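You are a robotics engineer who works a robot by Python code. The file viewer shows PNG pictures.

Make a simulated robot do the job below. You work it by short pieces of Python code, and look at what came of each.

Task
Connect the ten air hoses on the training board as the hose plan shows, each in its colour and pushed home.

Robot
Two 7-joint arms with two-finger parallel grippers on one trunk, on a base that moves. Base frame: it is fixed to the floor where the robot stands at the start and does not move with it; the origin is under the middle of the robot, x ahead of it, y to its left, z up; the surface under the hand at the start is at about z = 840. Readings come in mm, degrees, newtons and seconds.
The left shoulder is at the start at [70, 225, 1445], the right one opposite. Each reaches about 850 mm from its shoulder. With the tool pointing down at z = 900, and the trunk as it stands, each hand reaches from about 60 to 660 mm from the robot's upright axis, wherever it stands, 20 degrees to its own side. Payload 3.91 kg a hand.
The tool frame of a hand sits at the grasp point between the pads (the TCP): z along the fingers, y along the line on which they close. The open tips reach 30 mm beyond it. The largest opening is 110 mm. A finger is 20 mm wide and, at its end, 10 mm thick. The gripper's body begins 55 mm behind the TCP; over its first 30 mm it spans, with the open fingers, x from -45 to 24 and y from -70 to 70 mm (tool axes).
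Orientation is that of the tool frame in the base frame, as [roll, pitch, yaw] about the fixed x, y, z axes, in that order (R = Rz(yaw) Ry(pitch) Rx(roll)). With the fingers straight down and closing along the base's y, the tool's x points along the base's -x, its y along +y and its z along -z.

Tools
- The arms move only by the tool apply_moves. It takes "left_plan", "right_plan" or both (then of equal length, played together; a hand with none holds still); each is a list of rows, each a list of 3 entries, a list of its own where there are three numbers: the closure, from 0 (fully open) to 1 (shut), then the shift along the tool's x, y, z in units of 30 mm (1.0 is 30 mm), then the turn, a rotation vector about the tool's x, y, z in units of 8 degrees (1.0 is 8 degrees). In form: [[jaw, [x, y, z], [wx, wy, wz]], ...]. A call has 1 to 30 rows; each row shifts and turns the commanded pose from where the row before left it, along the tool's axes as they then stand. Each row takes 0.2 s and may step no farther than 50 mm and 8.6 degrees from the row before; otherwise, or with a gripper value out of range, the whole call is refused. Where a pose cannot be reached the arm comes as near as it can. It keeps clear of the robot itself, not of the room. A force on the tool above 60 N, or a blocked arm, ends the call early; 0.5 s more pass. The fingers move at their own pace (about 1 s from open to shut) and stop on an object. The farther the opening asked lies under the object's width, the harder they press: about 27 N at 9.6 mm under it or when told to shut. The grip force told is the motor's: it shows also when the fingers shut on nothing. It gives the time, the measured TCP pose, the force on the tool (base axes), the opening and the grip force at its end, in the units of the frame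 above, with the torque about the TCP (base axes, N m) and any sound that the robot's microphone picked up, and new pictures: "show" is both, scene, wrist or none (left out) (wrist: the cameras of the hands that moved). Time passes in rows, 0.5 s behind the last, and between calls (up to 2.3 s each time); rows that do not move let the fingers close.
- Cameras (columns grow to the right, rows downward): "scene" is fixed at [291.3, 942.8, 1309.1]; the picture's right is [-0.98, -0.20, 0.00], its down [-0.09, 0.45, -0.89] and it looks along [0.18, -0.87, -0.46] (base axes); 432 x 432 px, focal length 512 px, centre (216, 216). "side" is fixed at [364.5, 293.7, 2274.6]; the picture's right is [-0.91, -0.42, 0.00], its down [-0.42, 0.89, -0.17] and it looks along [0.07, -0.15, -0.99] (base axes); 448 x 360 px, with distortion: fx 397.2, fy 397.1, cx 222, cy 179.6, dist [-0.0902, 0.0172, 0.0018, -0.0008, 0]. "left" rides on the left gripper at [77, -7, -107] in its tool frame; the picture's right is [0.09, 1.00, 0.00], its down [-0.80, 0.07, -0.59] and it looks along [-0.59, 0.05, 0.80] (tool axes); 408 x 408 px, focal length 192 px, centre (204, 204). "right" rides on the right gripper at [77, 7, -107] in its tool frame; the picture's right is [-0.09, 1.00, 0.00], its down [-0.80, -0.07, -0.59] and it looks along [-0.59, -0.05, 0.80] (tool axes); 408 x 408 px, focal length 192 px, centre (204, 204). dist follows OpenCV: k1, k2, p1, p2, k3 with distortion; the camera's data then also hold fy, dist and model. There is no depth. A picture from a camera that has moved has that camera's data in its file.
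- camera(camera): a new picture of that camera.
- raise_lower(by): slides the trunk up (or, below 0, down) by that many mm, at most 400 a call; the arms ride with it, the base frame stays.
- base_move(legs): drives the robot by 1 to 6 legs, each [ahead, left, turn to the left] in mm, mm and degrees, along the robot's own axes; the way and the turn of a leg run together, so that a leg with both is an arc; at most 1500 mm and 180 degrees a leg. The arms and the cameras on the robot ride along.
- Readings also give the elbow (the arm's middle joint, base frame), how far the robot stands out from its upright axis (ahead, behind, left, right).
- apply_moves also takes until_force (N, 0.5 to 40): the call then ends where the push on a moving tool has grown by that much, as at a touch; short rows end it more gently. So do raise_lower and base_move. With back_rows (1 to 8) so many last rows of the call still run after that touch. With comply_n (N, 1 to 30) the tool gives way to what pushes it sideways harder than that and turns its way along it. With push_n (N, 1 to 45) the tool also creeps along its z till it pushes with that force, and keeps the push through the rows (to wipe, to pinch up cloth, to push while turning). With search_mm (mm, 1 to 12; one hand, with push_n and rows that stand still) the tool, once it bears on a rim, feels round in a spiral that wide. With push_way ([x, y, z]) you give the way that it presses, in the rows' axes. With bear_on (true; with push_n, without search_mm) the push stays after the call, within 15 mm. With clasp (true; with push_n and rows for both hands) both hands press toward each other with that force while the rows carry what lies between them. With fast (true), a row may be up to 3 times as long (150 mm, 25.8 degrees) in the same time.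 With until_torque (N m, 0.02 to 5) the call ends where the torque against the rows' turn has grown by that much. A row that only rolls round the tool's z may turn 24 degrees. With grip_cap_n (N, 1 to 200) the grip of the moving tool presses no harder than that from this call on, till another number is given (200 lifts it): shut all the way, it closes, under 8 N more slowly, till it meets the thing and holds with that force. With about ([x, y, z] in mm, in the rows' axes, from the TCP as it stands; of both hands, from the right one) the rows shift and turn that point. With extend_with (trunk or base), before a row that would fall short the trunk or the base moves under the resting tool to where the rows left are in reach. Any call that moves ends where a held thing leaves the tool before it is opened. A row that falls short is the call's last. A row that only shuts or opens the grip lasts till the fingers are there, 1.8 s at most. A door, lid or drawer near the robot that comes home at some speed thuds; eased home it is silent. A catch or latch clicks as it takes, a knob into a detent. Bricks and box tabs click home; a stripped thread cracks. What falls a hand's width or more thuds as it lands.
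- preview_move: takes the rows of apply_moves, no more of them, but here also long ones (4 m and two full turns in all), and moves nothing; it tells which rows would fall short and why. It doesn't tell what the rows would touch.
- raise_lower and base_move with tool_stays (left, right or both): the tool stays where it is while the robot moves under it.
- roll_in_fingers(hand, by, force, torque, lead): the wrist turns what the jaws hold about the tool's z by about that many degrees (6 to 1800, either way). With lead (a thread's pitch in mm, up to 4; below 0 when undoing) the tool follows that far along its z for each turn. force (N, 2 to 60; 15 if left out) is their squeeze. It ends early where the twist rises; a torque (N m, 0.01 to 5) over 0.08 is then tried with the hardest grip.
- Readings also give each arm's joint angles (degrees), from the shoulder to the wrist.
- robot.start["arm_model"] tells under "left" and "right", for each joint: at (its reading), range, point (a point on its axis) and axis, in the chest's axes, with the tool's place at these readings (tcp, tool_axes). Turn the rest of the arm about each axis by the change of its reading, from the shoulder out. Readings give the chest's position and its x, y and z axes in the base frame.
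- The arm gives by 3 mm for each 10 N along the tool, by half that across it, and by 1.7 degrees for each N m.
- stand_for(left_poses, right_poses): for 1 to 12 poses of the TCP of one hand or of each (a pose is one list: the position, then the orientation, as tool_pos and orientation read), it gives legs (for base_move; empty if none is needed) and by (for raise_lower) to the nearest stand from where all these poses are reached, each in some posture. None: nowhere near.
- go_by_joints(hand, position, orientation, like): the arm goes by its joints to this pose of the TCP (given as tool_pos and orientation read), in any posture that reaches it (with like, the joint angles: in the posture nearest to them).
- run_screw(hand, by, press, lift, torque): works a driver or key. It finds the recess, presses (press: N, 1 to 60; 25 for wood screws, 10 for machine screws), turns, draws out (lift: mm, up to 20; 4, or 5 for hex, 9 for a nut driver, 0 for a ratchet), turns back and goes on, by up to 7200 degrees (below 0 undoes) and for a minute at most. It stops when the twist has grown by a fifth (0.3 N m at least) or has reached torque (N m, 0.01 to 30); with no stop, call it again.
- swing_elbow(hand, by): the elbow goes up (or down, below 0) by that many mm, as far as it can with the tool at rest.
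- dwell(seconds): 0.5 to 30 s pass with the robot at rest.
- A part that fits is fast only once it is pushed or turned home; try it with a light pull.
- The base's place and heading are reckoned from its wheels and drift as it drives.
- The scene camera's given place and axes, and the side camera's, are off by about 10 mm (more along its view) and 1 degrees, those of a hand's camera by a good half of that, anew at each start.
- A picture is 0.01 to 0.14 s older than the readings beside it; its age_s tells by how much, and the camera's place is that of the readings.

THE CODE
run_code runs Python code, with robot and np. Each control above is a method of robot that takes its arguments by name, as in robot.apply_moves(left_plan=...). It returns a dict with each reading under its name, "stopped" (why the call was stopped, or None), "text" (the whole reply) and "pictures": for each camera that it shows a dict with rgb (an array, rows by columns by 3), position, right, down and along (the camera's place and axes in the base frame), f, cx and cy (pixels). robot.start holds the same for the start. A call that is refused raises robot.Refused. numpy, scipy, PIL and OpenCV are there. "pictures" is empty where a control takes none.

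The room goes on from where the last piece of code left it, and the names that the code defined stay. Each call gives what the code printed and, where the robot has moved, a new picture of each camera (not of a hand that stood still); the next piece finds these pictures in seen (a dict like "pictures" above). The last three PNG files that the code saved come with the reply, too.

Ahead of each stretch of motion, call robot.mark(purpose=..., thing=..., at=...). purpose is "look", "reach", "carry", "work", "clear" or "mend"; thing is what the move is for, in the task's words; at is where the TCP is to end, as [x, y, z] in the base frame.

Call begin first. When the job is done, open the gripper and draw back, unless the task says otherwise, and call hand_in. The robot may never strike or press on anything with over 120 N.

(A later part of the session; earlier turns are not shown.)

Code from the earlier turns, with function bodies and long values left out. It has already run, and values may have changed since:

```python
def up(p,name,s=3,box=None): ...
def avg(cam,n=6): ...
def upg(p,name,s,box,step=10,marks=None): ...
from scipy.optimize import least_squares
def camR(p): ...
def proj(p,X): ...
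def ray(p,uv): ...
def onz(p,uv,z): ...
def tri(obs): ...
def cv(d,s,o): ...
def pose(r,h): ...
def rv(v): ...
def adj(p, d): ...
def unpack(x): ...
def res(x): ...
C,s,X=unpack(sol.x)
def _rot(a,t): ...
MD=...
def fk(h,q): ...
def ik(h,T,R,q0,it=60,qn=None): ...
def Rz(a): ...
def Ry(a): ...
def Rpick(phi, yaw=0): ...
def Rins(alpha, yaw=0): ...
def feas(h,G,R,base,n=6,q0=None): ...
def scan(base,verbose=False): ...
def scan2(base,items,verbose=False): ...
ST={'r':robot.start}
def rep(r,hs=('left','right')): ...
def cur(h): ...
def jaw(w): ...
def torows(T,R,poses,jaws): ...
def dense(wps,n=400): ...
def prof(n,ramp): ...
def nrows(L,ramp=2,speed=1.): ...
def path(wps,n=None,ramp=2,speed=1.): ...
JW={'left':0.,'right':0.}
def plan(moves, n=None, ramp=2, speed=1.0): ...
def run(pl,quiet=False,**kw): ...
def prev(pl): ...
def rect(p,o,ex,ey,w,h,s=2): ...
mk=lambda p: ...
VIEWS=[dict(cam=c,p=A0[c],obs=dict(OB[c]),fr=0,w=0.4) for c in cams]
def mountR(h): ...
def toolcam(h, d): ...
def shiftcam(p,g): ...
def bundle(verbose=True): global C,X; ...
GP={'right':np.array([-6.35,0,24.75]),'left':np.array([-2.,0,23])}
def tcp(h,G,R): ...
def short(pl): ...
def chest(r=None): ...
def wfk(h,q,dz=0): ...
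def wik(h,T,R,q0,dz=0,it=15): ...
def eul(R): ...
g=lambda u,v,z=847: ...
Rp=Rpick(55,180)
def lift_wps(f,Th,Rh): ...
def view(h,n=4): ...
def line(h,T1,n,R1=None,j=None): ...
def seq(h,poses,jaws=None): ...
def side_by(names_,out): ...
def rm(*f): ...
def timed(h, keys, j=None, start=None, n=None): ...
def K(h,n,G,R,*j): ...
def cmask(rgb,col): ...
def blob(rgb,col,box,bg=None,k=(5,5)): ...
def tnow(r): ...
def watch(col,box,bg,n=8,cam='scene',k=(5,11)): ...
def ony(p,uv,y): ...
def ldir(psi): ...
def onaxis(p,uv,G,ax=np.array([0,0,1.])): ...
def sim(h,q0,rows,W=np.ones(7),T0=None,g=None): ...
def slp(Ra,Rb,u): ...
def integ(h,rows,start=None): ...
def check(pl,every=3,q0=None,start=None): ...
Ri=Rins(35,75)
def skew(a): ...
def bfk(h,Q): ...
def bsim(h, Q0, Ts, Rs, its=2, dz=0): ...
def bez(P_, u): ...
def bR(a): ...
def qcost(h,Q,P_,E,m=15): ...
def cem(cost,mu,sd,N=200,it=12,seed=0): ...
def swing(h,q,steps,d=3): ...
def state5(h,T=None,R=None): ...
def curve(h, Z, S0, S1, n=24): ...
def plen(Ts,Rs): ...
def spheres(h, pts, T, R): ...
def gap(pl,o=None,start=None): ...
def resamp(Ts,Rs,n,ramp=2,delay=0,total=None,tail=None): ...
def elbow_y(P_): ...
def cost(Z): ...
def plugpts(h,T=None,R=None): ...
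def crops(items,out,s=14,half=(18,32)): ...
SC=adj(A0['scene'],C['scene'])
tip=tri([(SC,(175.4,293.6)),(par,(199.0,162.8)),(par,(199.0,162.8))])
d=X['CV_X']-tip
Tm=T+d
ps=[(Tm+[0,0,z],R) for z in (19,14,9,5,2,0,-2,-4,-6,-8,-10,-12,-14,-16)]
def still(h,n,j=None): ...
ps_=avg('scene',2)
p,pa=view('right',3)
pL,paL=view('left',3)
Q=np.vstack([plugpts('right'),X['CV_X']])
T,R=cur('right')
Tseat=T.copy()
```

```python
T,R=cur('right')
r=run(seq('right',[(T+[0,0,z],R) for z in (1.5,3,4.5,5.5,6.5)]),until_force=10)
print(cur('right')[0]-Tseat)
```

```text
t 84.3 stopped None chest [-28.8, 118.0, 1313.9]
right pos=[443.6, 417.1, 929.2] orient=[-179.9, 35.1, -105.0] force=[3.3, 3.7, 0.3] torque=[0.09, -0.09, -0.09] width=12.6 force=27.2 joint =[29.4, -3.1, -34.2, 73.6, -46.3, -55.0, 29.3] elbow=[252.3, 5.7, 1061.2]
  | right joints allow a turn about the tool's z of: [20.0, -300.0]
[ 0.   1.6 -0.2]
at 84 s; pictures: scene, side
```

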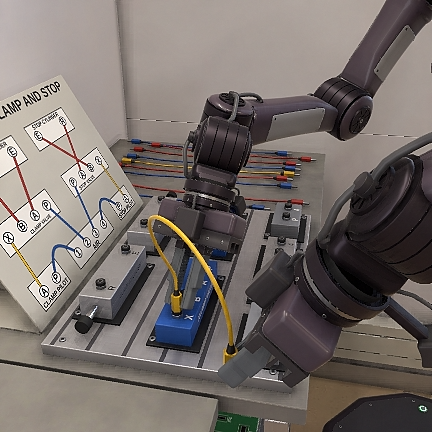

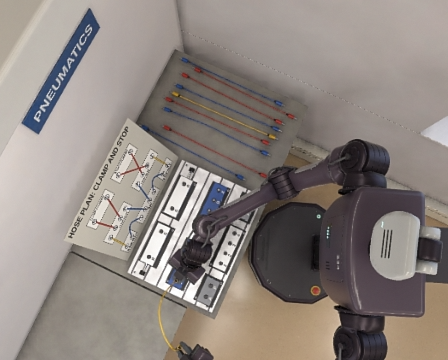

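```python
T,R=cur('right')
r=run(seq('right',[(T+[0,0,z],R) for z in (1.2,2.4,3.6,4.8,6)]),until_force=4.5)
print(cur('right')[0]-Tseat)
```

```text
t 85.4 stopped stopped in row 3 (right hand): the force on the tool changed by as much as was asked; the commanded pose now lies on the row's line, as far along as the tool got chest [-28.6, 118.2, 1314.0]
right pos=[443.6, 417.1, 929.3] orient=[180.0, 35.0, -104.9] force=[2.6, 3.3, -1.0] torque=[0.06, -0.09, -0.03] width=12.6 force=26.8 joint =[29.4, -3.1, -34.2, 73.6, -46.4, -55.2, 29.4] elbow=[252.3, 5.7, 1061.2]
  | right joints allow a turn about the tool's z of: [20.0, -300.0]
  | stopped in row 3 (right hand): the force on the tool changed by as much as was asked; the commanded pose now lies on the row's line, as far along as the tool got
[ 0.   1.6 -0.1]
at 85 s; pictures: scene, side
```

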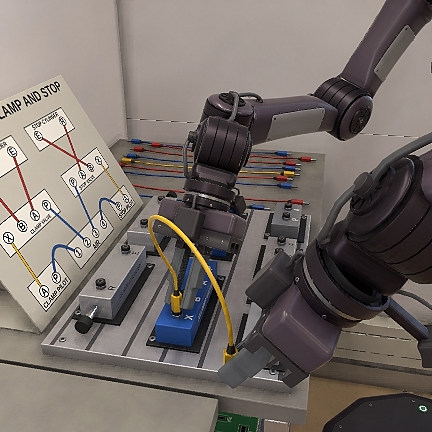

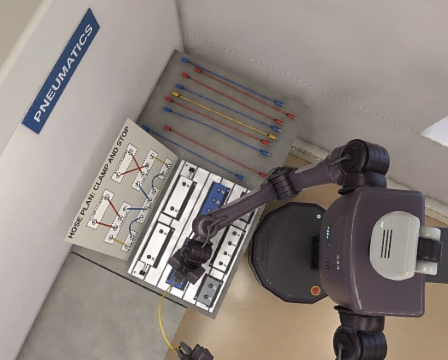

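```python
GP['right']=np.array([-7.6,0,26.]);  # sleeve centre as measured in the grip
def Rgen(yaw,elev,roll): # stem heading yaw (0=+x), elevation, roll about the stem from the pick attitude
    return Rz(yaw)@Ry(-elev)@rv([roll,0,0])@Rpick(55,180)
def seg(h,S0,S1,n,Z=None):
    return curve(h,np.zeros((1,6)) if Z is None else Z,S0,S1,n)[:2]
def pickq(f,R,j7):
    q,e=wik('right',tcp('right',f,R),R,[28,45,-48,68,0,-30,-105],it=10)
    c,B=chest()
    for sgn in(-1,1):
        L=swing('right',q,sgn*40,3)
        for x in L:
            if abs(x[6]-j7)<2.0: return x
    return q
rg=MD['right']['rg']
fz=np.array([0,0,0.])
for k in('f1','f9'):
  for j7 in(-110,-135,-155):
    q=pickq(X[k],Rp,j7);print(k,j7,q.round(),wfk('right',q)[2][3].round())
    for att in[(0,10,0),(0,10,45),(0,10,80),(0,10,-30),(-20,0,45),(0,35,0),(0,-20,0)]:
        Rh=Rgen(*att);G1=np.array([600,X[k][1],1245.]);G2=np.array([590,30,1300.])
        a=seg('right',(X[k],Rp),(G1,Rh),12);b_=seg('right',(G1,Rh),(G2,Rh),5);c_=seg('right',(G2,Rh),(X['CC_R']+[0,0,60],Ri),18)
        Q,P_,E=bsim('right',q,np.concatenate([a[0],b_[0],c_[0]],1),np.concatenate([a[1],b_[1],c_[1]],1))
        print('   ',att,'hang',Q[0,18].round(),'end',Q[0,-1].round(),'mg',np.minimum(Q[0]-rg[:,0],rg[:,1]-Q[0]).min(0).round(),'ey',elbow_y(P_[0]).min().round())
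```

```text
f1 -110 [  25.   46.  -48.   72.    4.  -34. -108.] [ 278. -229. 1122.]
    (0, 10, 0) hang [  77.   46.  -39.  120. -124.  -53.   -7.] end [ 57.   6. -47.  54. -60. -31.  47.] mg [ 81.  29.  90.  16. -43.  60.  64.] ey -393.0
    (0, 10, 45) hang [ 12. 127. -11. 134.  -9. -24.  -4.] end [-86. 172.  56.  64. -25.  12. 103.] mg [-20. -25.  91.  10.  48.  80.  64.] ey -407.0
    (0, 10, 80) hang [  5. 121. -30. 131.  37. -20.  -5.] end [-86. 172.  56.  64. -25.  12. 103.] mg [-20. -25.  91.  11.  33.  77.  64.] ey -407.0
    (0, 10, -30) hang [  41.   27.  -15.  124.  -40. -113. -134.] end [ 35. -31.   9.  65.  15. -75. -66.] mg [ 82.  -8.  99.  14.  42. -11.  38.] ey -365.0
    (-20, 0, 45) hang [-15. 124.  36. 130. -61. -28.  34.] end [-90. 170.  63.  63. -30.  10.  97.] mg [-24. -23.  84.  12.  23.  68.  64.] ey -409.0
    (0, 35, 0) hang [  45.   52.  -57.  132.   89.  -67. -192.] end [  51.    8.  -76.   30.  139. -150. -110.] mg [ 81.   4.  60.   8. -61. -56. -59.] ey -405.0
    (0, -20, 0) hang [  89.   35.  -35.   90. -133.  -35.  -19.] end [ 55.   5. -43.  54. -60. -33.  45.] mg [ 81.  28.  99.  40. -49.  61.  64.] ey -353.0
f1 -135 [  14.   32.  -20.   72.    4.  -32. -135.] [ 236. -190. 1069.]
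    (0, 10, 0) hang [  36.    0.   12.  128.  -55. -104. -128.] end [ 33. -26.   5.  65.  -7. -75. -43.] mg [ 65.  -3. 116.  12.  25.  -0.  34.] ey -329.0
    (0, 10, 45) hang [ 22.  54.  16. 131. -68. -39. -35.] end [ 50.   1. -31.  54. -60. -43.  35.] mg [ 59.  24. 108.  13. -11.  57.  37.] ey -349.0
    (0, 10, 80) hang [  2.  30.  29. 131. -46. -23. -46.] end [ 38. -15.  -2.  60. -43. -68.  -2.] mg [ 56.   8. 105.  12.  29.  41.  37.] ey -320.0
    (0, 10, -30) hang [  49.   44.  -34.  126.   -2. -110. -151.] end [ 40. -37.  17.  61.  37. -71. -91.] mg [ 73. -14. 102.  13.  38. -10.  16.] ey -354.0
    (-20, 0, 45) hang [  46.  -21.   33.  128.  -84. -105.  -80.] end [ 40. -12.  -6.  58. -48. -65.   5.] mg [64.  1. 93. 14.  0.  1. 37.] ey -302.0
    (0, 35, 0) hang [  32.   42.  -41.  133.   82.  -62. -199.] end [  61.   -8.  -73.   20.  136. -164. -126.] mg [ 53. -17.  74. -42. -56. -82. -55.] ey -384.0
    (0, -20, 0) hang [  61.  -17.   27.  107.  -56. -136. -139.] end [ 33. -24.   5.  65. -13. -75. -37.] mg [ 74.  -1. 107.  32.  15. -21.  22.] ey -297.0
f1 -155 [  11.   21.   -5.   72.    4.  -31. -153.] [ 214. -145. 1043.]
    (0, 10, 0) hang [  32.   16.    1.  130.  -21. -100. -143.] end [ 35. -32.   9.  65.  18. -75. -69.] mg [ 65.  -9. 124.  10.  61.   3.  13.] ey -257.0
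    (0, 10, 45) hang [ 31.  28.  23. 129. -90. -49. -43.] end [ 47.  -3. -21.  54. -58. -51.  26.] mg [ 66.  20. 104.  15. -22.  49.  19.] ey -235.0
    (0, 10, 80) hang [ 16.   9.  37. 129. -67. -30. -55.] end [ 34. -23.   4.  64. -20. -74. -29.] mg [67.  0. 97. 14. 14. 37. 19.] ey -230.0
    (0, 10, -30) hang [  57.   50.  -47.  125.   16. -111. -158.] end [  43.  -39.   22.   59.   44.  -68. -100.] mg [ 70. -16.  92.  14.  23. -12.   0.] ey -356.0
    (-20, 0, 45) hang [  30.    2.   13.  132.  -32.  -96. -101.] end [ 33. -27.   6.  65.  -4. -76. -46.] mg [ 67.  -4. 112.  10.  49.  12.  19.] ey -228.0
    (0, 35, 0) hang [  22.   24.  -26.  134.   70.  -55. -209.] end [  45.  -40.   26.   58.   47.  -66. -105.] mg [ 56. -17. 113.   7. -31.  39. -54.] ey -300.0
    (0, -20, 0) hang [  53.   -2.   11.  110.  -26. -130. -153.] end [ 35. -32.   9.  64.  18. -75. -70.] mg [ 73.  -9. 122.  29.  53. -15.   8.] ey -235.0
f9 -110 [  46.   44.  -55.    9.  -10.   17. -110.] [ 338. -198. 1166.]
    (0, 10, 0) hang [-48. 122.  75. 125. -87. -35.  -9.] end [-104.  168.   91.   58.  -47.   -3.   76.] mg [-38. -21.  56.   7.  -7.  79.  55.] ey -424.0
    (0, 10, 45) hang [-28.  87.  48. 133. -41. -29. -21.] end [-93. 169.  69.  62. -34.   8.  92.] mg [-27. -22.  69.   7.  25.  82.  56.] ey -418.0
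    (0, 10, 80) hang [ -2.  37.  28. 131. -39. -21. -42.] end [ 40. -11.  -7.  58. -50. -64.   7.] mg [40. 12. 79.  7. 23. 45. 58.] ey -409.0
    (0, 10, -30) hang [ -50.  143.   70.  116. -108.  -35.   -7.] end [-106.  168.   96.   58.  -49.   -6.   72.] mg [-40. -23.  51.   7. -24.  63.  53.] ey -423.0
    (-20, 0, 45) hang [-35. 114.  60. 129. -72. -33.  30.] end [-95. 168.  74.  61. -38.   6.  88.] mg [-29. -21.  69.   7.  11.  81.  59.] ey -421.0
    (0, 35, 0) hang [ -63.  105.   51.  137.   35.  -79. -112.] end [-136.  220.  204.   59.   46.  -67. -103.] mg [-72. -73. -57.   4.  -4.  -2.  42.] ey -423.0
    (0, -20, 0) hang [-34. 133.  60. 102. -83.   6. -22.] end [-99. 168.  82.  60. -42.   2.  83.] mg [-33. -21.  65.   7. -11.  97.  54.] ey -417.0
f9 -135 [  47.   43.  -55.    8.  -10.   18. -111.] [ 340. -193. 1166.]
    (0, 10, 0) hang [-40. 123.  65. 126. -83. -33.  -8.] end [-101.  168.   86.   59.  -44.    0.   80.] mg [-35. -21.  61.   6.  -1.  79.  46.] ey -421.0
    (0, 10, 45) hang [ -2.  82.  24. 133. -45. -30. -24.] end [-89. 171.  61.  63. -29.  11.  99.] mg [-23. -24.  73.   6.  13.  85.  44.] ey -408.0
    (0, 10, 80) hang [ 10.  19.  33. 130. -57. -26. -51.] end [ 35. -19.   2.  63. -31. -73. -18.] mg [58.  4. 77.  6.  5. 38. 39.] ey -385.0
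    (0, 10, -30) hang [ -47.  145.   65.  116. -104.  -33.   -7.] end [-105.  168.   94.   58.  -48.   -4.   74.] mg [-39. -23.  53.   6. -21.  63.  46.] ey -421.0
    (-20, 0, 45) hang [-20. 120.  42. 130. -65. -30.  33.] end [-91. 170.  66.  62. -32.   9.  95.] mg [-25. -23.  74.   6.  12.  82.  48.] ey -414.0
    (0, 35, 0) hang [ -44.  102.   34.  138.   27.  -79. -104.] end [-137.  219.  203.   59.   44.  -67. -100.] mg [-74. -72. -56.   4.   7.   1.  44.] ey -413.0
    (0, -20, 0) hang [-30. 135.  55. 103. -80.   8. -21.] end [-97. 168.  79.  60. -40.   3.  85.] mg [-31. -21.  68.   6. -11.  96.  47.] ey -415.0
f9 -155 [  47.   43.  -55.    8.  -10.   18. -111.] [ 340. -193. 1166.]
    (0, 10, 0) hang [-40. 123.  65. 126. -83. -33.  -8.] end [-101.  168.   86.   59.  -44.    0.   80.] mg [-35. -21.  61.   6.  -1.  79.  46.] ey -421.0
    (0, 10, 45) hang [ -2.  82.  24. 133. -45. -30. -24.] end [-89. 171.  61.  63. -29.  11.  99.] mg [-23. -24.  73.   6.  13.  85.  44.] ey -408.0
    (0, 10, 80) hang [ 10.  19.  33. 130. -57. -26. -51.] end [ 35. -19.   2.  63. -31. -73. -18.] mg [58.  4. 77.  6.  5. 38. 39.] ey -385.0
    (0, 10, -30) hang [ -47.  145.   65.  116. -104.  -33.   -7.] end [-105.  168.   94.   58.  -48.   -4.   74.] mg [-39. -23.  53.   6. -21.  63.  46.] ey -421.0
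    (-20, 0, 45) hang [-20. 120.  42. 130. -65. -30.  33.] end [-91. 170.  66.  62. -32.   9.  95.] mg [-25. -23.  74.   6.  12.  82.  48.] ey -414.0
    (0, 35, 0) hang [ -44.  102.   34.  138.   27.  -79. -104.] end [-137.  219.  203.   59.   44.  -67. -100.] mg [-74. -72. -56.   4.   7.   1.  44.] ey -413.0
    (0, -20, 0) hang [-30. 135.  55. 103. -80.   8. -21.] end [-97. 168.  79.  60. -40.   3.  85.] mg [-31. -21.  68.   6. -11.  96.  47.] ey -415.0
at 85 s; pictures: none, as the robot has not moved
```

```python
def roomcost(Ts,Rs,zmin):
    # points of the hand against the plan board, and against a floor height over the training board
    loc=np.array([[0,0,30],[-45,70,-55],[-45,-70,-55],[24,70,-55],[24,-70,-55],[100,0,-110],[-45,0,-120.]])
    Pw=Ts[:,:,None]+np.einsum('Nnij,kj->Nnki',Rs,loc)
    dplan=np.minimum(((Pw[...,0]-638)*0.866-(Pw[...,2]-845)*0.5)+35,Pw[...,1]-10)
    c=(np.clip(dplan,0,None)**2).max((1,2))
    c+=(np.clip(np.minimum(zmin-Pw[...,2],Pw[...,1]-10),0,None)**2).max((1,2))
    c+=(np.clip(880-Pw[...,2],0,None)**2).max((1,2))
    return c
def optpath(h,q0,S0,S1,qend=None,zmin=940,wq=0.05,extra=None,it=12,n=20,sd=(70,70,70,30,30,30),dz=0):
    def cost(Z):
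        Ts,Rs,G=curve(h,Z,S0,S1,n);Ts=Ts+(wfk(h,q0,dz)[0]-Ts[0,0]);Q,P_,E=bsim(h,q0,Ts,Rs,dz=dz)
        c=qcost(h,Q,P_,E)+6*plen(Ts,Rs)+0.3*roomcost(Ts,Rs,zmin)
        if h=='right': c+=(np.clip(-370-elbow_y(P_),0,None)**2).max(1)
        if qend is not None: c+=wq*((Q[:,-1]-qend)**2).sum(1)
        if extra: c+=extra(Ts,Rs,G,Q,P_)
        return c
    b=cem(cost,np.zeros(12),list(sd)*2,N=160,it=it)
    Ts,Rs,G=curve(h,b[1][None],S0,S1,50);return Ts[0],Rs[0],b
def smooth(Ts,k=4):
    Ts=np.array(Ts,float)
    for i in range(k): Ts[1:-1]=0.25*Ts[:-2]+0.5*Ts[1:-1]+0.25*Ts[2:]
    return Ts
def lin(T0,T1,R,n=6): return T0+np.outer(np.linspace(0,1,n+1),T1-T0),np.array([R]*(n+1))
def cat(*segs):
    return np.concatenate([segs[0][0]]+[s_[0][1:] for s_ in segs[1:]]),np.concatenate([segs[0][1]]+[s_[1][1:] for s_ in segs[1:]])
def qnow(h): return np.array(ST['r'][h+'_joint angles'])
def gof(h,T,R): return T+R@GP[h]
PRE=np.array([-12,0,32.])
def back_to_pick(k,Rk=None,j7=-128,zmin=960,out=55):
    Rk=Rp if Rk is None else Rk
    T,R=cur('right');T1=T-R[:,2]*out+[0,0,15];s1=lin(T,T1,R)
    q1=bsim('right',qnow('right'),(s1[0]+wfk('right',qnow('right'))[0]-T)[None],s1[1][None])[0][0,-1]
    G2=X[k]+[-45,0,85];qe=pickq(G2,Rk,j7)
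    Ts,Rs,b=optpath('right',q1,(gof('right',T1,R),R),(G2,Rk),qe,zmin,wq=0.15);print('cost',b[0].round(),b[1].round(),'want',qe.round())
    Ts,Rs=cat(s1,(Ts,Rs),lin(Ts[-1],tcp('right',X[k]+PRE,Rk),Rk));return smooth(Ts),Rs
Ts,Rs=back_to_pick('f1')
psr=resamp(Ts,Rs,None,2);print(len(psr),[gof('right',*p).round().tolist() for p in psr[::3]])
pl=seq('right',psr,[jaw(22)]*len(psr));o=check(pl)
for psi in(0,20,40):
    Rl=Rins(35,psi);G=X['CP_A']
    plL=timed('left',[K('left',9,G+[0,25,75],slp(cur('left')[1],Rl,.85)),K('left',13,G+[0,0,45],Rl)]);check(plL)
```

```text
cost 162.0 [  44.  -29.  112.   50.  -17.   11. -175. -142.  123.   28.  -35.   48.] want [   4.   41.  -14.   96.   -1.  -46. -127.]
25 [[447.0, 431.0, 926.0], [463.0, 367.0, 992.0], [491.0, 283.0, 1021.0], [504.0, 196.0, 1038.0], [513.0, 111.0, 1040.0], [534.0, 35.0, 1025.0], [581.0, -22.0, 992.0], [663.0, -49.0, 942.0], [716.0, -51.0, 879.0]]
right end q [  10.   38.  -20.   82.    3.  -38. -130.] min margin [ 39.  19. 115.  18.  14.  52.  42.] err 0.0 elbow y min -287 z min 1046 end elbow [ 226. -219. 1080.]
left end q [ 23.  66. -47. 126. -43. -42.  93.] min margin [ 89.  65. 100.  16.  35.  73.  75.] err 0.0 elbow y min 626 z min 1194 end elbow [ -74.  626. 1194.]
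left end q [ 26.  57. -49. 126. -57. -60. 120.] min margin [91. 65. 98. 16. 22. 55. 51.] err 0.0 elbow y min 610 z min 1159 end elbow [ -41.  610. 1159.]
left end q [ 50.  47. -73. 120. -84. -64. 172.] min margin [92. 65. 67. 18.  0. 51.  0.] err 11.1 elbow y min 605 z min 1164 end elbow [  47.  605. 1179.]
at 85 s; pictures: none, as the robot has not moved
```

```python
def pad(pl,pre=None,n=None):
    # equal length; pre: still rows in front, by hand
    out={}
    for k,v in pl.items():
        h=k[:-5];p_=(pre or {}).get(h,0);out[k]=[[JW[h],[0,0,0],[0,0,0]]]*p_+list(v)
    n=n or max(len(v) for v in out.values())
    for k,v in out.items(): v+=[[v[-1][0],[0,0,0],[0,0,0]]]*(n-len(v))
    return out
Rl=Rins(35,10);G=X['CP_A']
plL=timed('left',[K('left',10,G+[0,25,75],slp(cur('left')[1],Rl,.85)),K('left',15,G+[0,0,42],Rl)])
pl={'right_plan':[[jaw(22),[0,0,0],[0,0,0]]]+seq('right',psr,[jaw(22)]*len(psr))['right_plan']};pl.update(plL);pl=pad(pl,{'left':5})
o=check(pl);print(gap(pl,o));pv=short(pl);print(pv)
if 'every row' in pv[1]:
    robot.mark(purpose='carry',thing='yellow hose',at=list(tcp('left',G+[0,0,42],Rl)))
    r=run(pl)
    ps_=avg('scene',2);p,pa=view('right',3);pL,paL=view('left',3)
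    Q=np.vstack([plugpts('left'),X['CP_A']]);crops([(ps_,SC,Q),(pL,paL,Q)],'a.png',s=13,half=(24,42))
    upg(pL,'b.png',4,(0,0,408,260),marks=mk(paL));upg(p,'c.png',6,(110,100,300,240),marks=mk(pa))
```

```text
right end q [  10.   38.  -20.   82.    3.  -38. -130.] min margin [ 39.  19. 113.  18.  14.  52.  42.] err 0.0 elbow y min -287 z min 1046 end elbow [ 226. -219. 1080.]
left end q [ 23.  62. -49. 127. -46. -51. 104.] min margin [89. 65. 98. 16. 31. 64. 65.] err 0.0 elbow y min 620 z min 1178 end elbow [ -62.  620. 1178.]
hose span (of 325) [214, 220, 270, 313, 344, 367, 391, 421, 458, 496, 536, 574, 603]
[160, 161, 167, 193, 227, 254, 273, 288, 300, 311, 321, 332, 341, 351, 358, 367, 375, 383, 391, 399, 409, 420, 413, 412, 419, 423]
(26, 'every row is in reach')
t 92.6 stopped None chest [-27.4, 114.6, 1315.9]
right pos=[698.6, -50.4, 899.6] orient=[-179.9, -54.9, -0.1] force=[-0.2, -0.6, 0.2] torque=[0.0, 0.02, -0.04] width=21.6 force=0.1 joint =[10.4, 37.5, -20.8, 81.6, 2.9, -38.2, -129.6] elbow=[228.4, -219.5, 1079.3]
left pos=[321.4, 441.2, 957.5] orient=[179.9, 35.0, -170.3] force=[0.0, -0.6, -0.8] torque=[0.02, -0.03, 0.01] width=12.7 force=27.4 joint =[22.8, 62.2, -47.9, 126.0, -46.0, -50.7, 102.8] elbow=[-61.7, 616.5, 1179.9]
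  | left joints allow a turn about the tool's z of: [290.0, -180.0]
  | right joints allow a turn about the tool's z of: [140.0, -130.0]
at 93 s; pictures: scene, right, left, side, a.png, b.png, c.png
```

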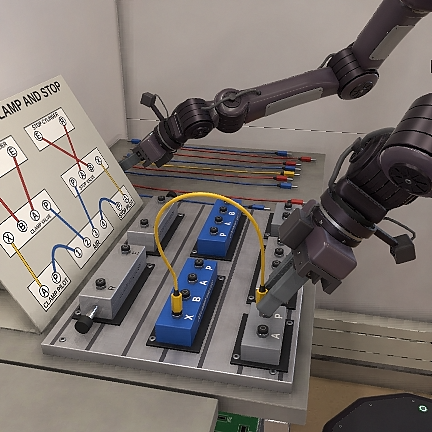

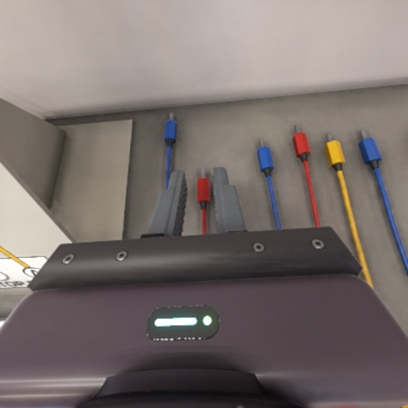

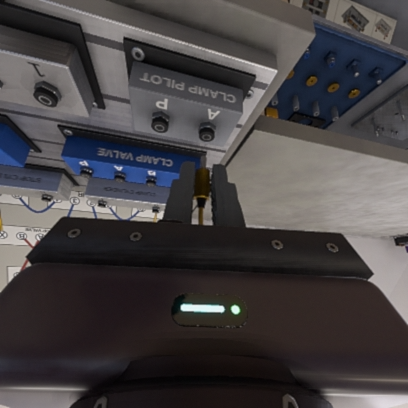

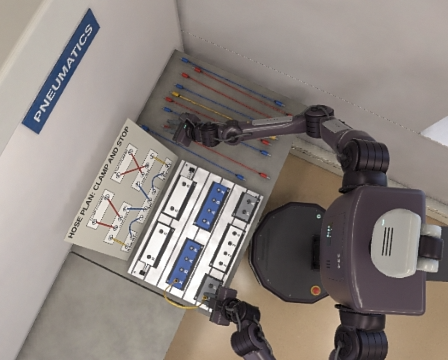

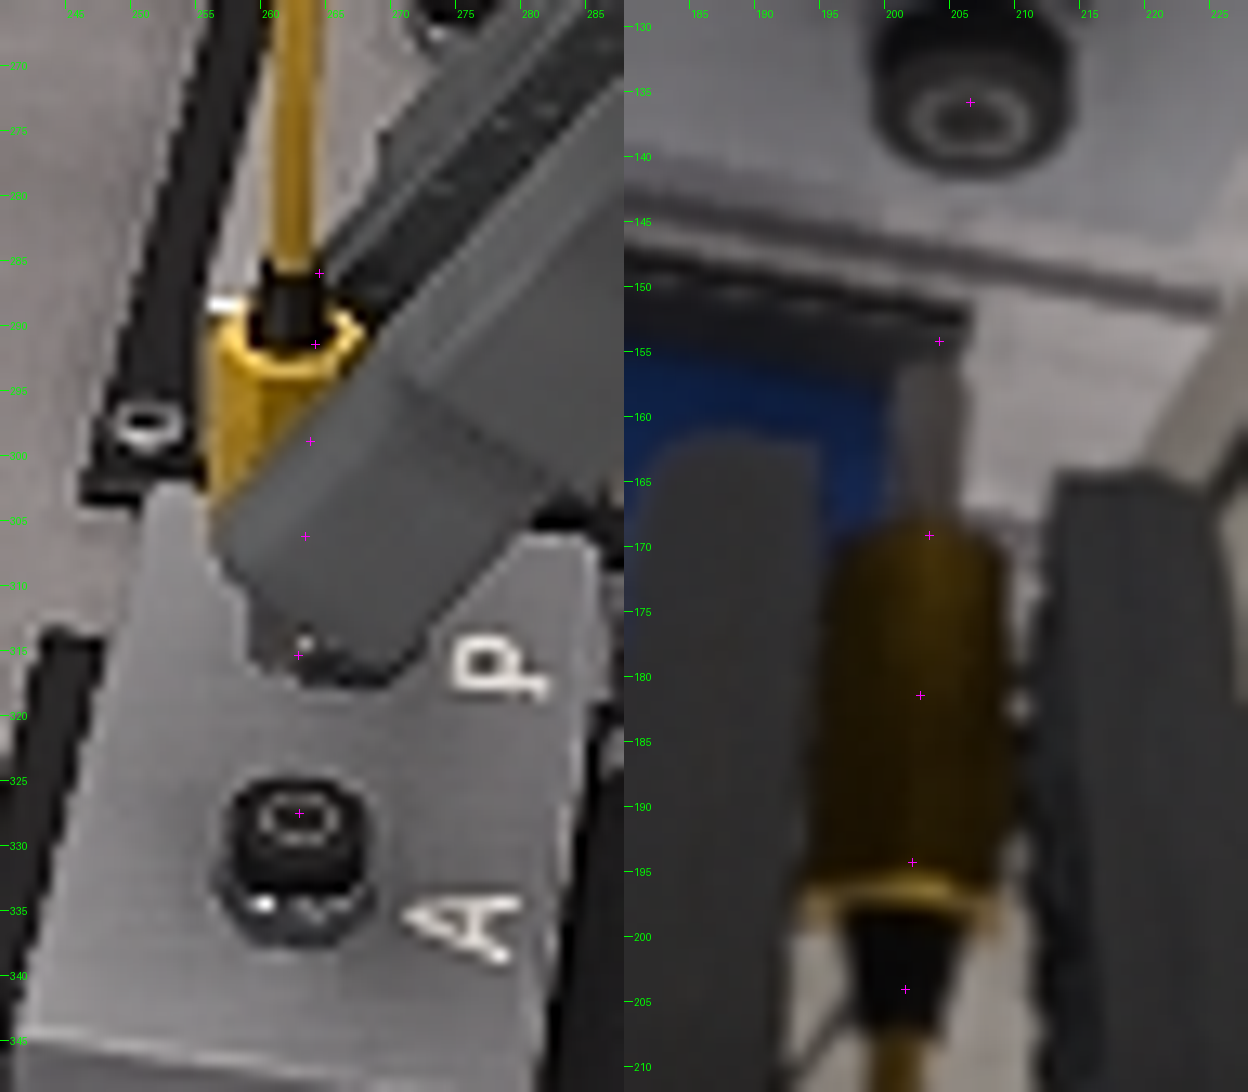

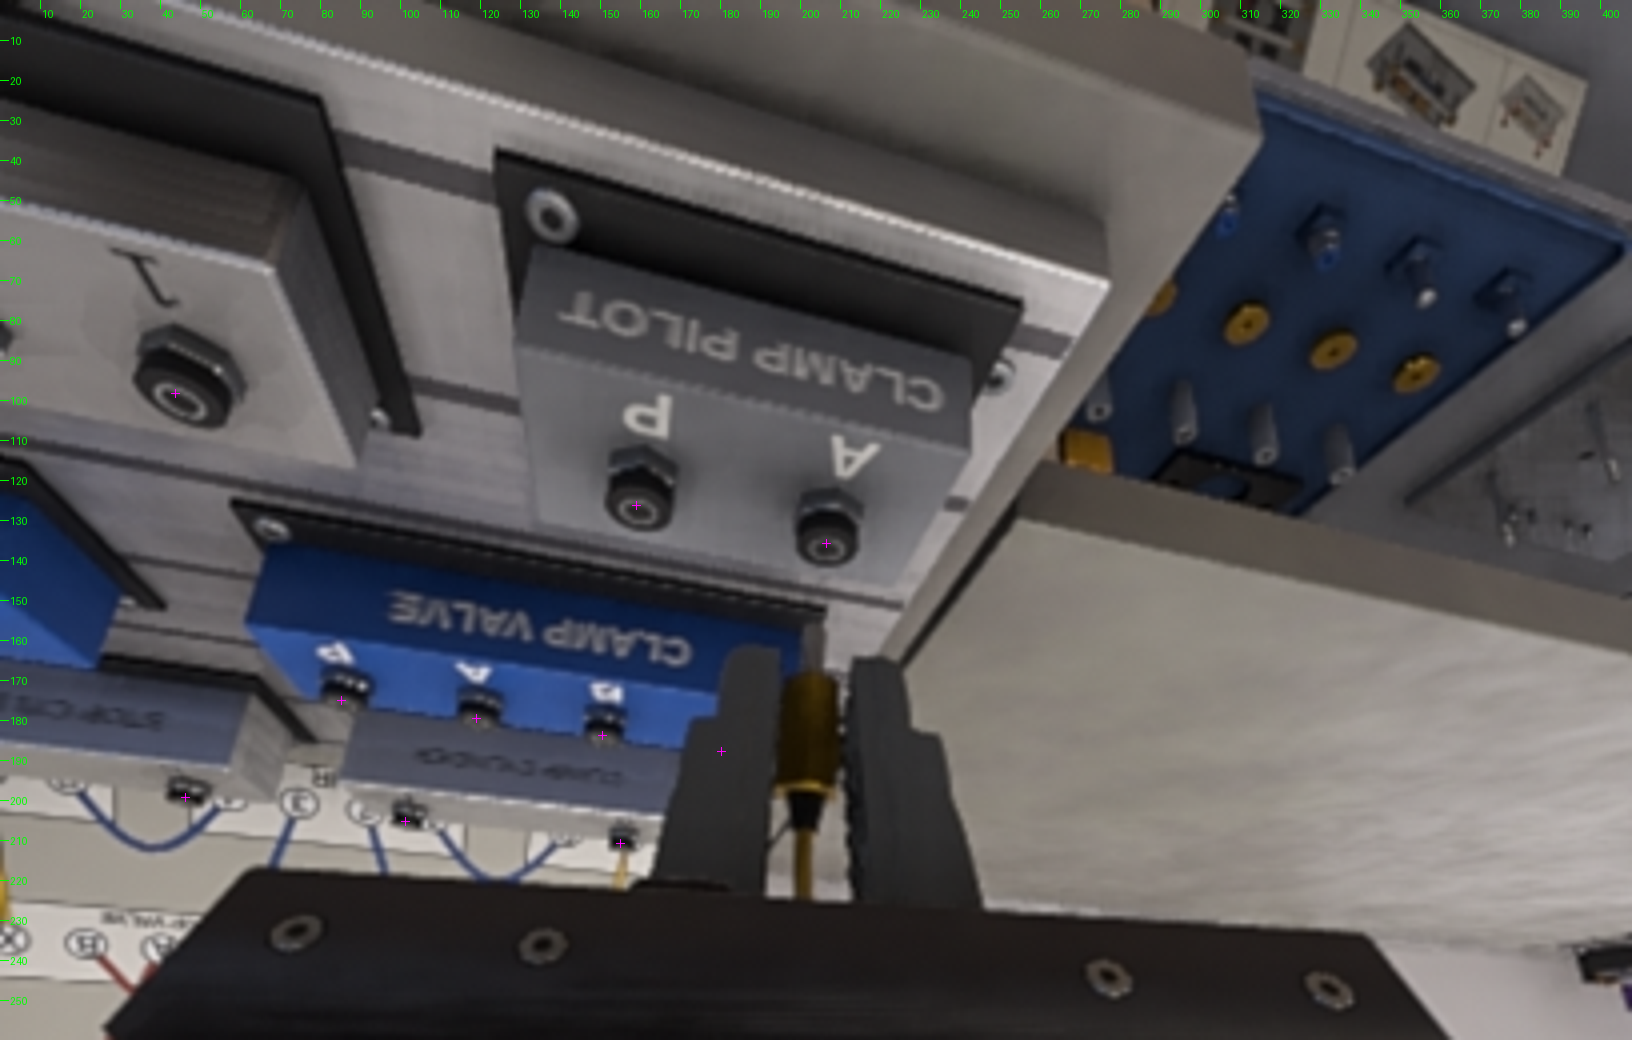

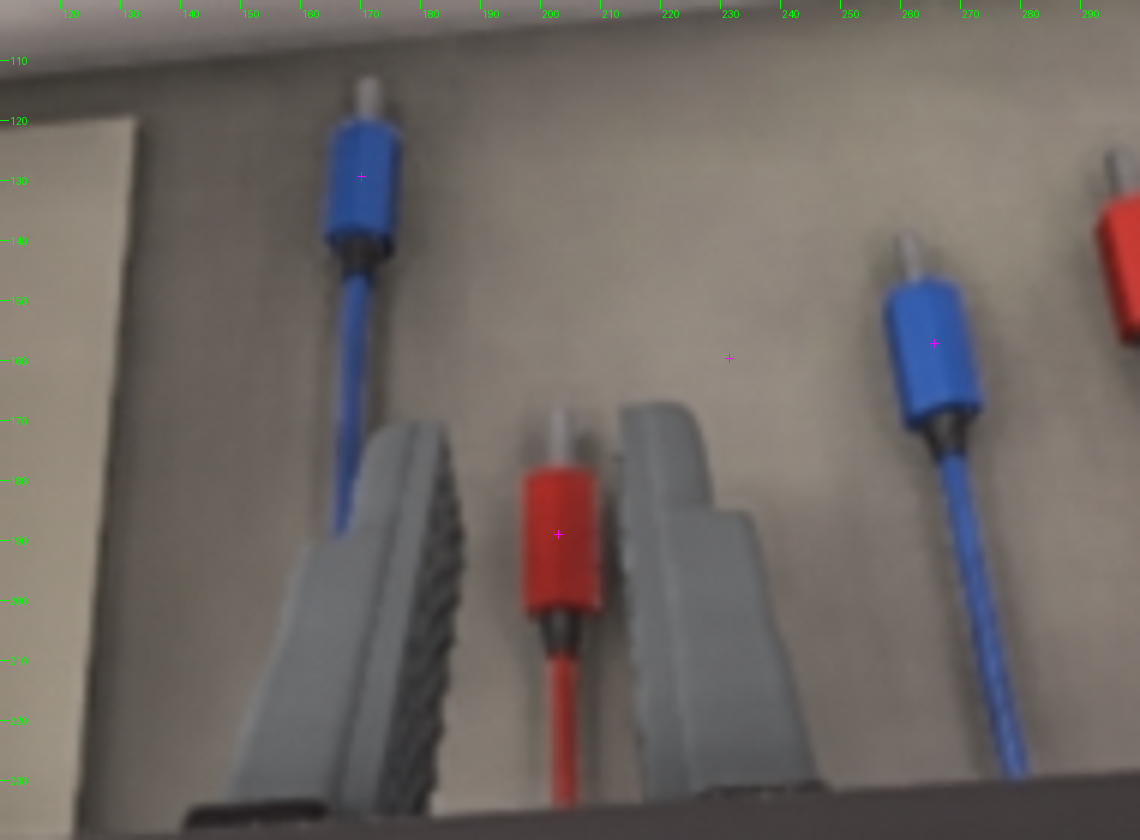

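```python
def refine(p,h,obs,w=0.3):
    # hand camera's pose tied to the board by ports seen in this picture
    p0=adj(p,C[h]);ks=list(obs)
    f_=lambda d:np.concatenate([d/[.5,.5,.5,.1,.1,.1],((proj(adj(p0,d),np.array([X[k] for k in ks]))-np.array([obs[k] for k in ks]))/w).ravel()])
    s_=least_squares(f_,np.zeros(6));return adj(p0,s_.x),s_.x
def toolof(pa_,h):
    tc=toolcam(h,C[h]);Rt=camR(pa_)@camR(tc).T;return pa_['position']-Rt@tc['position'],Rt
def fitplug(h,pa_,obs,prior=(3,3),vert=3.):
    # obs: list of (camera, s, uv, sigma); plug in the fingers' middle plane
    Tt,Rt=toolof(pa_,h)
    def pts(z,s_):
        a=np.radians(35+z[2]);return Tt+Rt@(np.array([z[0],z[3],z[1]])+s_*np.array([np.sin(a),z[4],np.cos(a)]))
    def f_(z): return np.concatenate([[(z[0]-GP[h][0])/prior[0],(z[1]-GP[h][2])/prior[1],z[2]/vert,z[3]/0.4,z[4]/0.01]]+[(proj(c,pts(z,s_))[0]-uv)/sg for c,s_,uv,sg in obs])
    s_=least_squares(f_,[GP[h][0],GP[h][2],0,0,0]);z=s_.x
    print('plug in hand',z,'res',s_.fun[5:].round(1));return pts(z,STIPS),z,Tt,Rt
STIPS=25.;SBACK=-12.
obs=dict(CP_A=(206.6,137.2),CP_P=(159.6,127.4),A1=(45.4,99.6))
par,dd=refine(pL,'left',obs);print(dd)
VIEWS.append(dict(cam='left',p=pL,fr=1,w=0.3,obs={k:np.array(v) for k,v in obs.items()}))
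tip,z,Tt,Rt=fitplug('left',par,[(par,25,(203.7,156.3),.4),(par,-12,(201.0,198.8),.4),(SC,-12,(261.8,290.0),.4),(SC,25,(261.2,315.0),1.0)])
print(tip,X['CP_A'],X['CP_A']-tip,Tt,cur('left')[0])
```

```text
[-0.06 -0.34 -0.75  0.08 -0.03 -0.04]
plug in hand [-6.24 24.31  2.94 -0.27  0.  ] res [ 0.   0.8  0.6 -0.8 -0.  -0.1  1.  -0.4]
[337.11 443.41 915.59] [335.05 444.86 896.89] [ -2.06   1.45 -18.69] [319.68 440.58 956.93] [321.4 441.2 957.5]
at 93 s; pictures: none, as the robot has not moved
```

```python
def heard(r): return [l for l in r['text'].split('\n') if l.startswith('heard')]
def enter(h,d,thing,R1=None):
    T,R=cur(h);Tm=T+d;hgt=-d[2];R1=R if R1 is None else R1
    robot.mark(purpose='work',thing=thing,at=list(Tm-[0,0,14]))
    zs=[z for z in np.arange(hgt-5,4,-5)]+[3,0,-3,-6,-9,-12,-14]
    ps=[]
    for i,z in enumerate(zs):
        u=min(1,(i+1)/2.);ps.append((np.array([*(T[:2]+d[:2]*u),Tm[2]+z]),slp(R,R1,u)))
    r=run(seq(h,ps),quiet=True,until_force=6);dep=Tm[2]-cur(h)[0][2]
    print('enter: depth',round(dep,1),'force',r[h+'_force'],heard(r),(r['stopped'] or '')[:18]);return Tm,dep
def home(h,Tm,F=19):
    T,R=cur(h);r=run(seq(h,[(T-[0,0,z],R) for z in (4,8,11,14,17,20,22,24)]),quiet=True,until_force=F);dep=Tm[2]-cur(h)[0][2]
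    print('press: depth',round(dep,1),'force',r[h+'_force'],heard(r),(r['stopped'] or '')[:18]);return dep,heard(r),r
def pull(h,F=4.5):
    T,R=cur(h);f0=ST['r'][h+'_force'][2];Ft=F+max(0,f0)
    r=run(seq(h,[(T+[0,0,z],R) for z in np.arange(1.5,7+max(0,f0)*0.9,1.5)]),quiet=True,until_force=Ft);up_=cur(h)[0][2]-T[2]
    print('pull: rose',round(up_,1),'force',r[h+'_force'],heard(r),(r['stopped'] or 'NOT STOPPED')[:18]);return up_,r['stopped']
def plugin(h,d,thing,R1=None):
    Tm,dep=enter(h,d,thing,R1)
    if dep<5: print('not in the hole');return False,Tm
    dep,hd,r=home(h,Tm)
    if not hd and dep<12.5: print('no snap');return False,Tm
    u,st=pull(h);return bool(st) and u<2.5,Tm
ok,Tm=plugin('left',X['CP_A']-tip,'yellow hose');print(ok);rep(ST['r'],['left'])
ps_=avg('scene',2);pL,paL=view('left',3)
Q=np.vstack([plugpts('left'),X['CP_A']]);crops([(ps_,SC,Q),(pL,paL,Q)],'a.png',s=12,half=(24,36))
```

```text
enter: depth 0.5 force [-1.6, -1.4, 1.0] [] stopped in row 7 (
not in the hole
False
t 94.6 stopped stopped in row 7 (left hand): the force on the tool changed by as much as was asked; the commanded pose now lies on the row's line, as far along as the tool got chest [-27.7, 114.2, 1315.8]
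left pos=[318.3, 442.5, 938.3] orient=[-180.0, 34.9, -170.4] force=[-1.6, -1.4, 1.0] torque=[-0.06, 0.04, 0.0] width=12.7 force=26.6 joint =[20.4, 63.1, -50.2, 124.4, -37.5, -50.1, 96.4] elbow=[-71.1, 616.6, 1178.6]
  | left joints allow a turn about the tool's z of: [290.0, -180.0]
  | stopped in row 7 (left hand): the force on the tool changed by as much as was asked; the commanded pose now lies on the row's line, as far along as the tool got
at 95 s; pictures: scene, left, side, a.png
```

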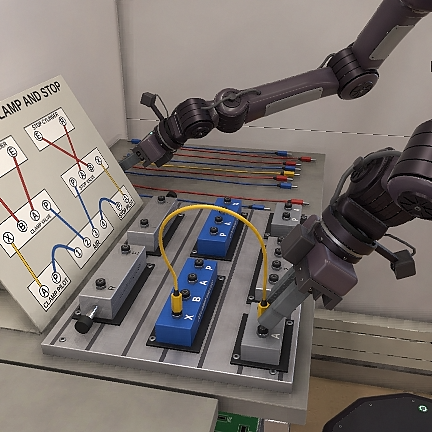

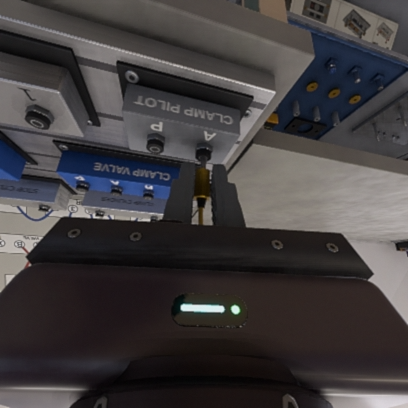

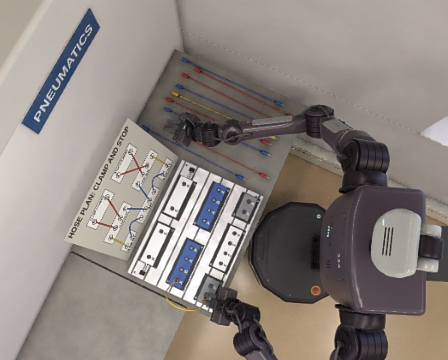

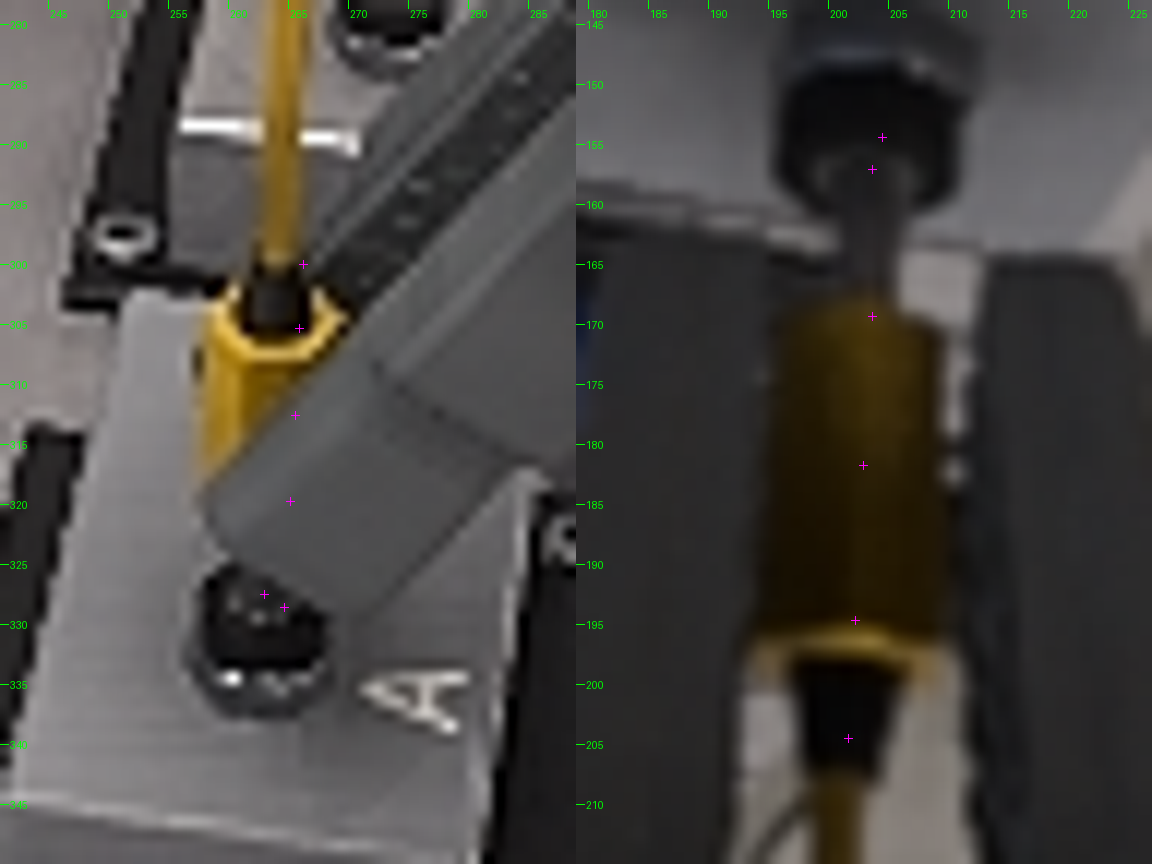

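```python
def search(h,Tm,mm=3,F=18):
    T,R=cur(h);r=run(still(h,2),quiet=True,push_n=F,search_mm=mm,push_way=[float(v) for v in R.T@np.array([0,0,-1.])])
    rep(r,[h]);print('moved',cur(h)[0]-T,'depth',Tm[2]-cur(h)[0][2]);return r
r=search('left',Tm)
ps_=avg('scene',2);pL,paL=view('left',3)
Q=np.vstack([plugpts('left'),X['CP_A']]);crops([(ps_,SC,Q),(pL,paL,Q)],'a.png',s=12,half=(24,36))
```

```text
t 99.2 stopped stopped in row 2 (left hand): it sank and bears again, or is held from two sides; the commanded pose is now the measured one chest [-28.3, 113.2, 1314.2]
left pos=[314.8, 441.6, 926.3] orient=[-179.9, 37.4, -170.0] force=[-1.8, 0.2, 1.5] torque=[0.0, 0.08, 0.02] width=12.7 force=26.7 joint =[17.8, 64.2, -53.7, 124.0, -24.2, -50.4, 87.4] elbow=[-80.1, 615.2, 1181.8]
  | left joints allow a turn about the tool's z of: [280.0, -180.0]
  | the left tool went since the first touch: [-1.6, -1.0, -12.6]
  | heard: snap
  | stopped in row 2 (left hand): it sank and bears again, or is held from two sides; the commanded pose is now the measured one
moved [ -3.5  -0.9 -12. ] depth 12.506175521699106
at 99 s; pictures: scene, left, side, a.png
```

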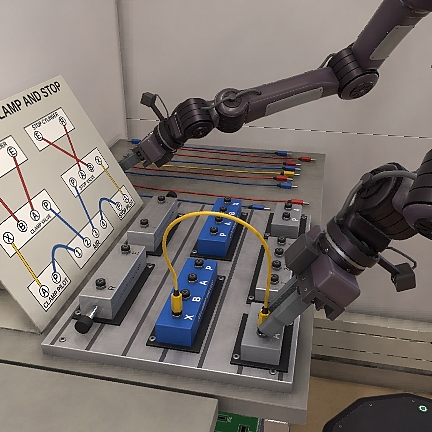

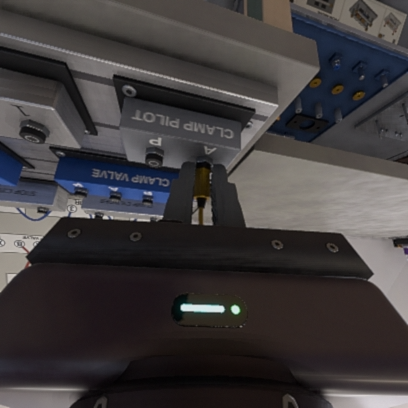

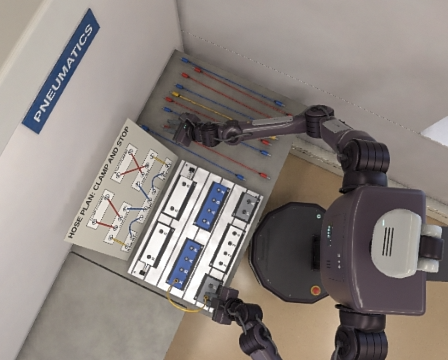

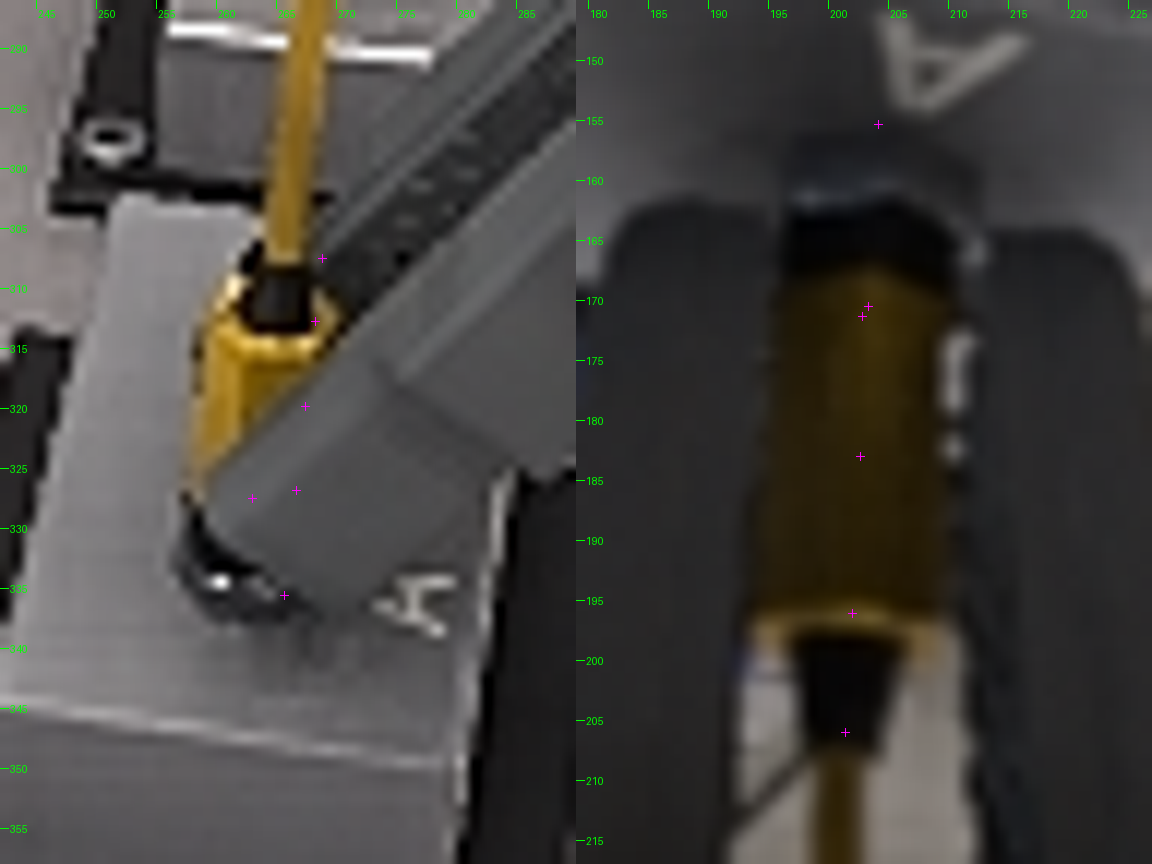

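```python
print(pull('left'))
HANG=np.array([527.,25,925]);psiG=-35
def left_back(Gw,Rw,qe,zmin=1000,out=55,xmax=305,ylim=230):
    T,R=cur('left');T1=T-R[:,2]*out+[0,0,10];s1=lin(T,T1,R)
    q1=bsim('left',qnow('left'),(s1[0]+wfk('left',qnow('left'))[0]-T)[None],s1[1][None])[0][0,-1]
    ex=lambda Ts,Rs,G,Q,P_:0.3*(np.clip(np.minimum(G[...,0]-xmax,G[...,1]-ylim),0,None)[:,3:]**2).max(1)+0.3*(np.clip(200-G[...,0],0,None)**2).max(1)
    Ts,Rs,b=optpath('left',q1,(gof('left',T1,R),R),(Gw,Rw),qe,930,wq=0.1,extra=ex);print('cost',b[0].round(),b[1].round())
    Ts,Rs=cat(s1,(Ts,Rs));return smooth(Ts),Rs
GP['left']=np.array([-3.,0,23.5])
Rw=Rins(35,psiG);Gw=HANG-ldir(psiG)*130+[0,0,35]
for seed in ([30,15,-45,95,-40,-60,60],[20,8,-30,95,-40,-60,40]):
    qe,e=wik('left',tcp('left',Gw,Rw),Rw,seed);print(qe.round(),wfk('left',qe)[2][3].round())
qe,e=wik('left',tcp('left',Gw,Rw),Rw,[30,15,-45,95,-40,-60,60])
Ts,Rs=left_back(Gw,Rw,qe,ylim=330)
psl=resamp(Ts,Rs,None,2);print(len(psl),[gof('left',*p_).round().tolist() for p_ in psl[::2]])
plL={'left_plan':[[jaw(22),[0,0,0],[0,0,0]]]+seq('left',psl,[jaw(22)]*4+[jaw(40)]*(len(psl)-4))['left_plan']};o=check(plL);print(short(plL))
```

```text
pull: rose 0.1 force [1.4, -2.0, -2.6] [] stopped in row 3 (
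(np.float64(0.10000000000002274), "stopped in row 3 (left hand): the force on the tool changed by as much as was asked; the commanded pose now lies on the row's line, as far along as the tool got")
[ 24.   2. -49.  99. -59. -65.  61.] [  87.  391. 1048.]
[ 15.  -3. -42. 100. -50. -71.  42.] [  52.  353. 1030.]
cost 114.0 [-38. -90. -61.  -7.   9. -27. -44.  19.  52.   0. -29.   1.]
12 [[323.0, 443.0, 922.0], [299.0, 414.0, 956.0], [305.0, 332.0, 944.0], [328.0, 244.0, 958.0], [373.0, 169.0, 975.0], [414.0, 110.0, 964.0]]
left end q [ 26.   3. -51.  99. -60. -64.  64.] min margin [83. 26. 81.  9. 24. 51. 73.] err 0.0 elbow y min 399 z min 1051 end elbow [  93.  399. 1052.]
(13, 'every row is in reach')
at 100 s; pictures: scene, side
```

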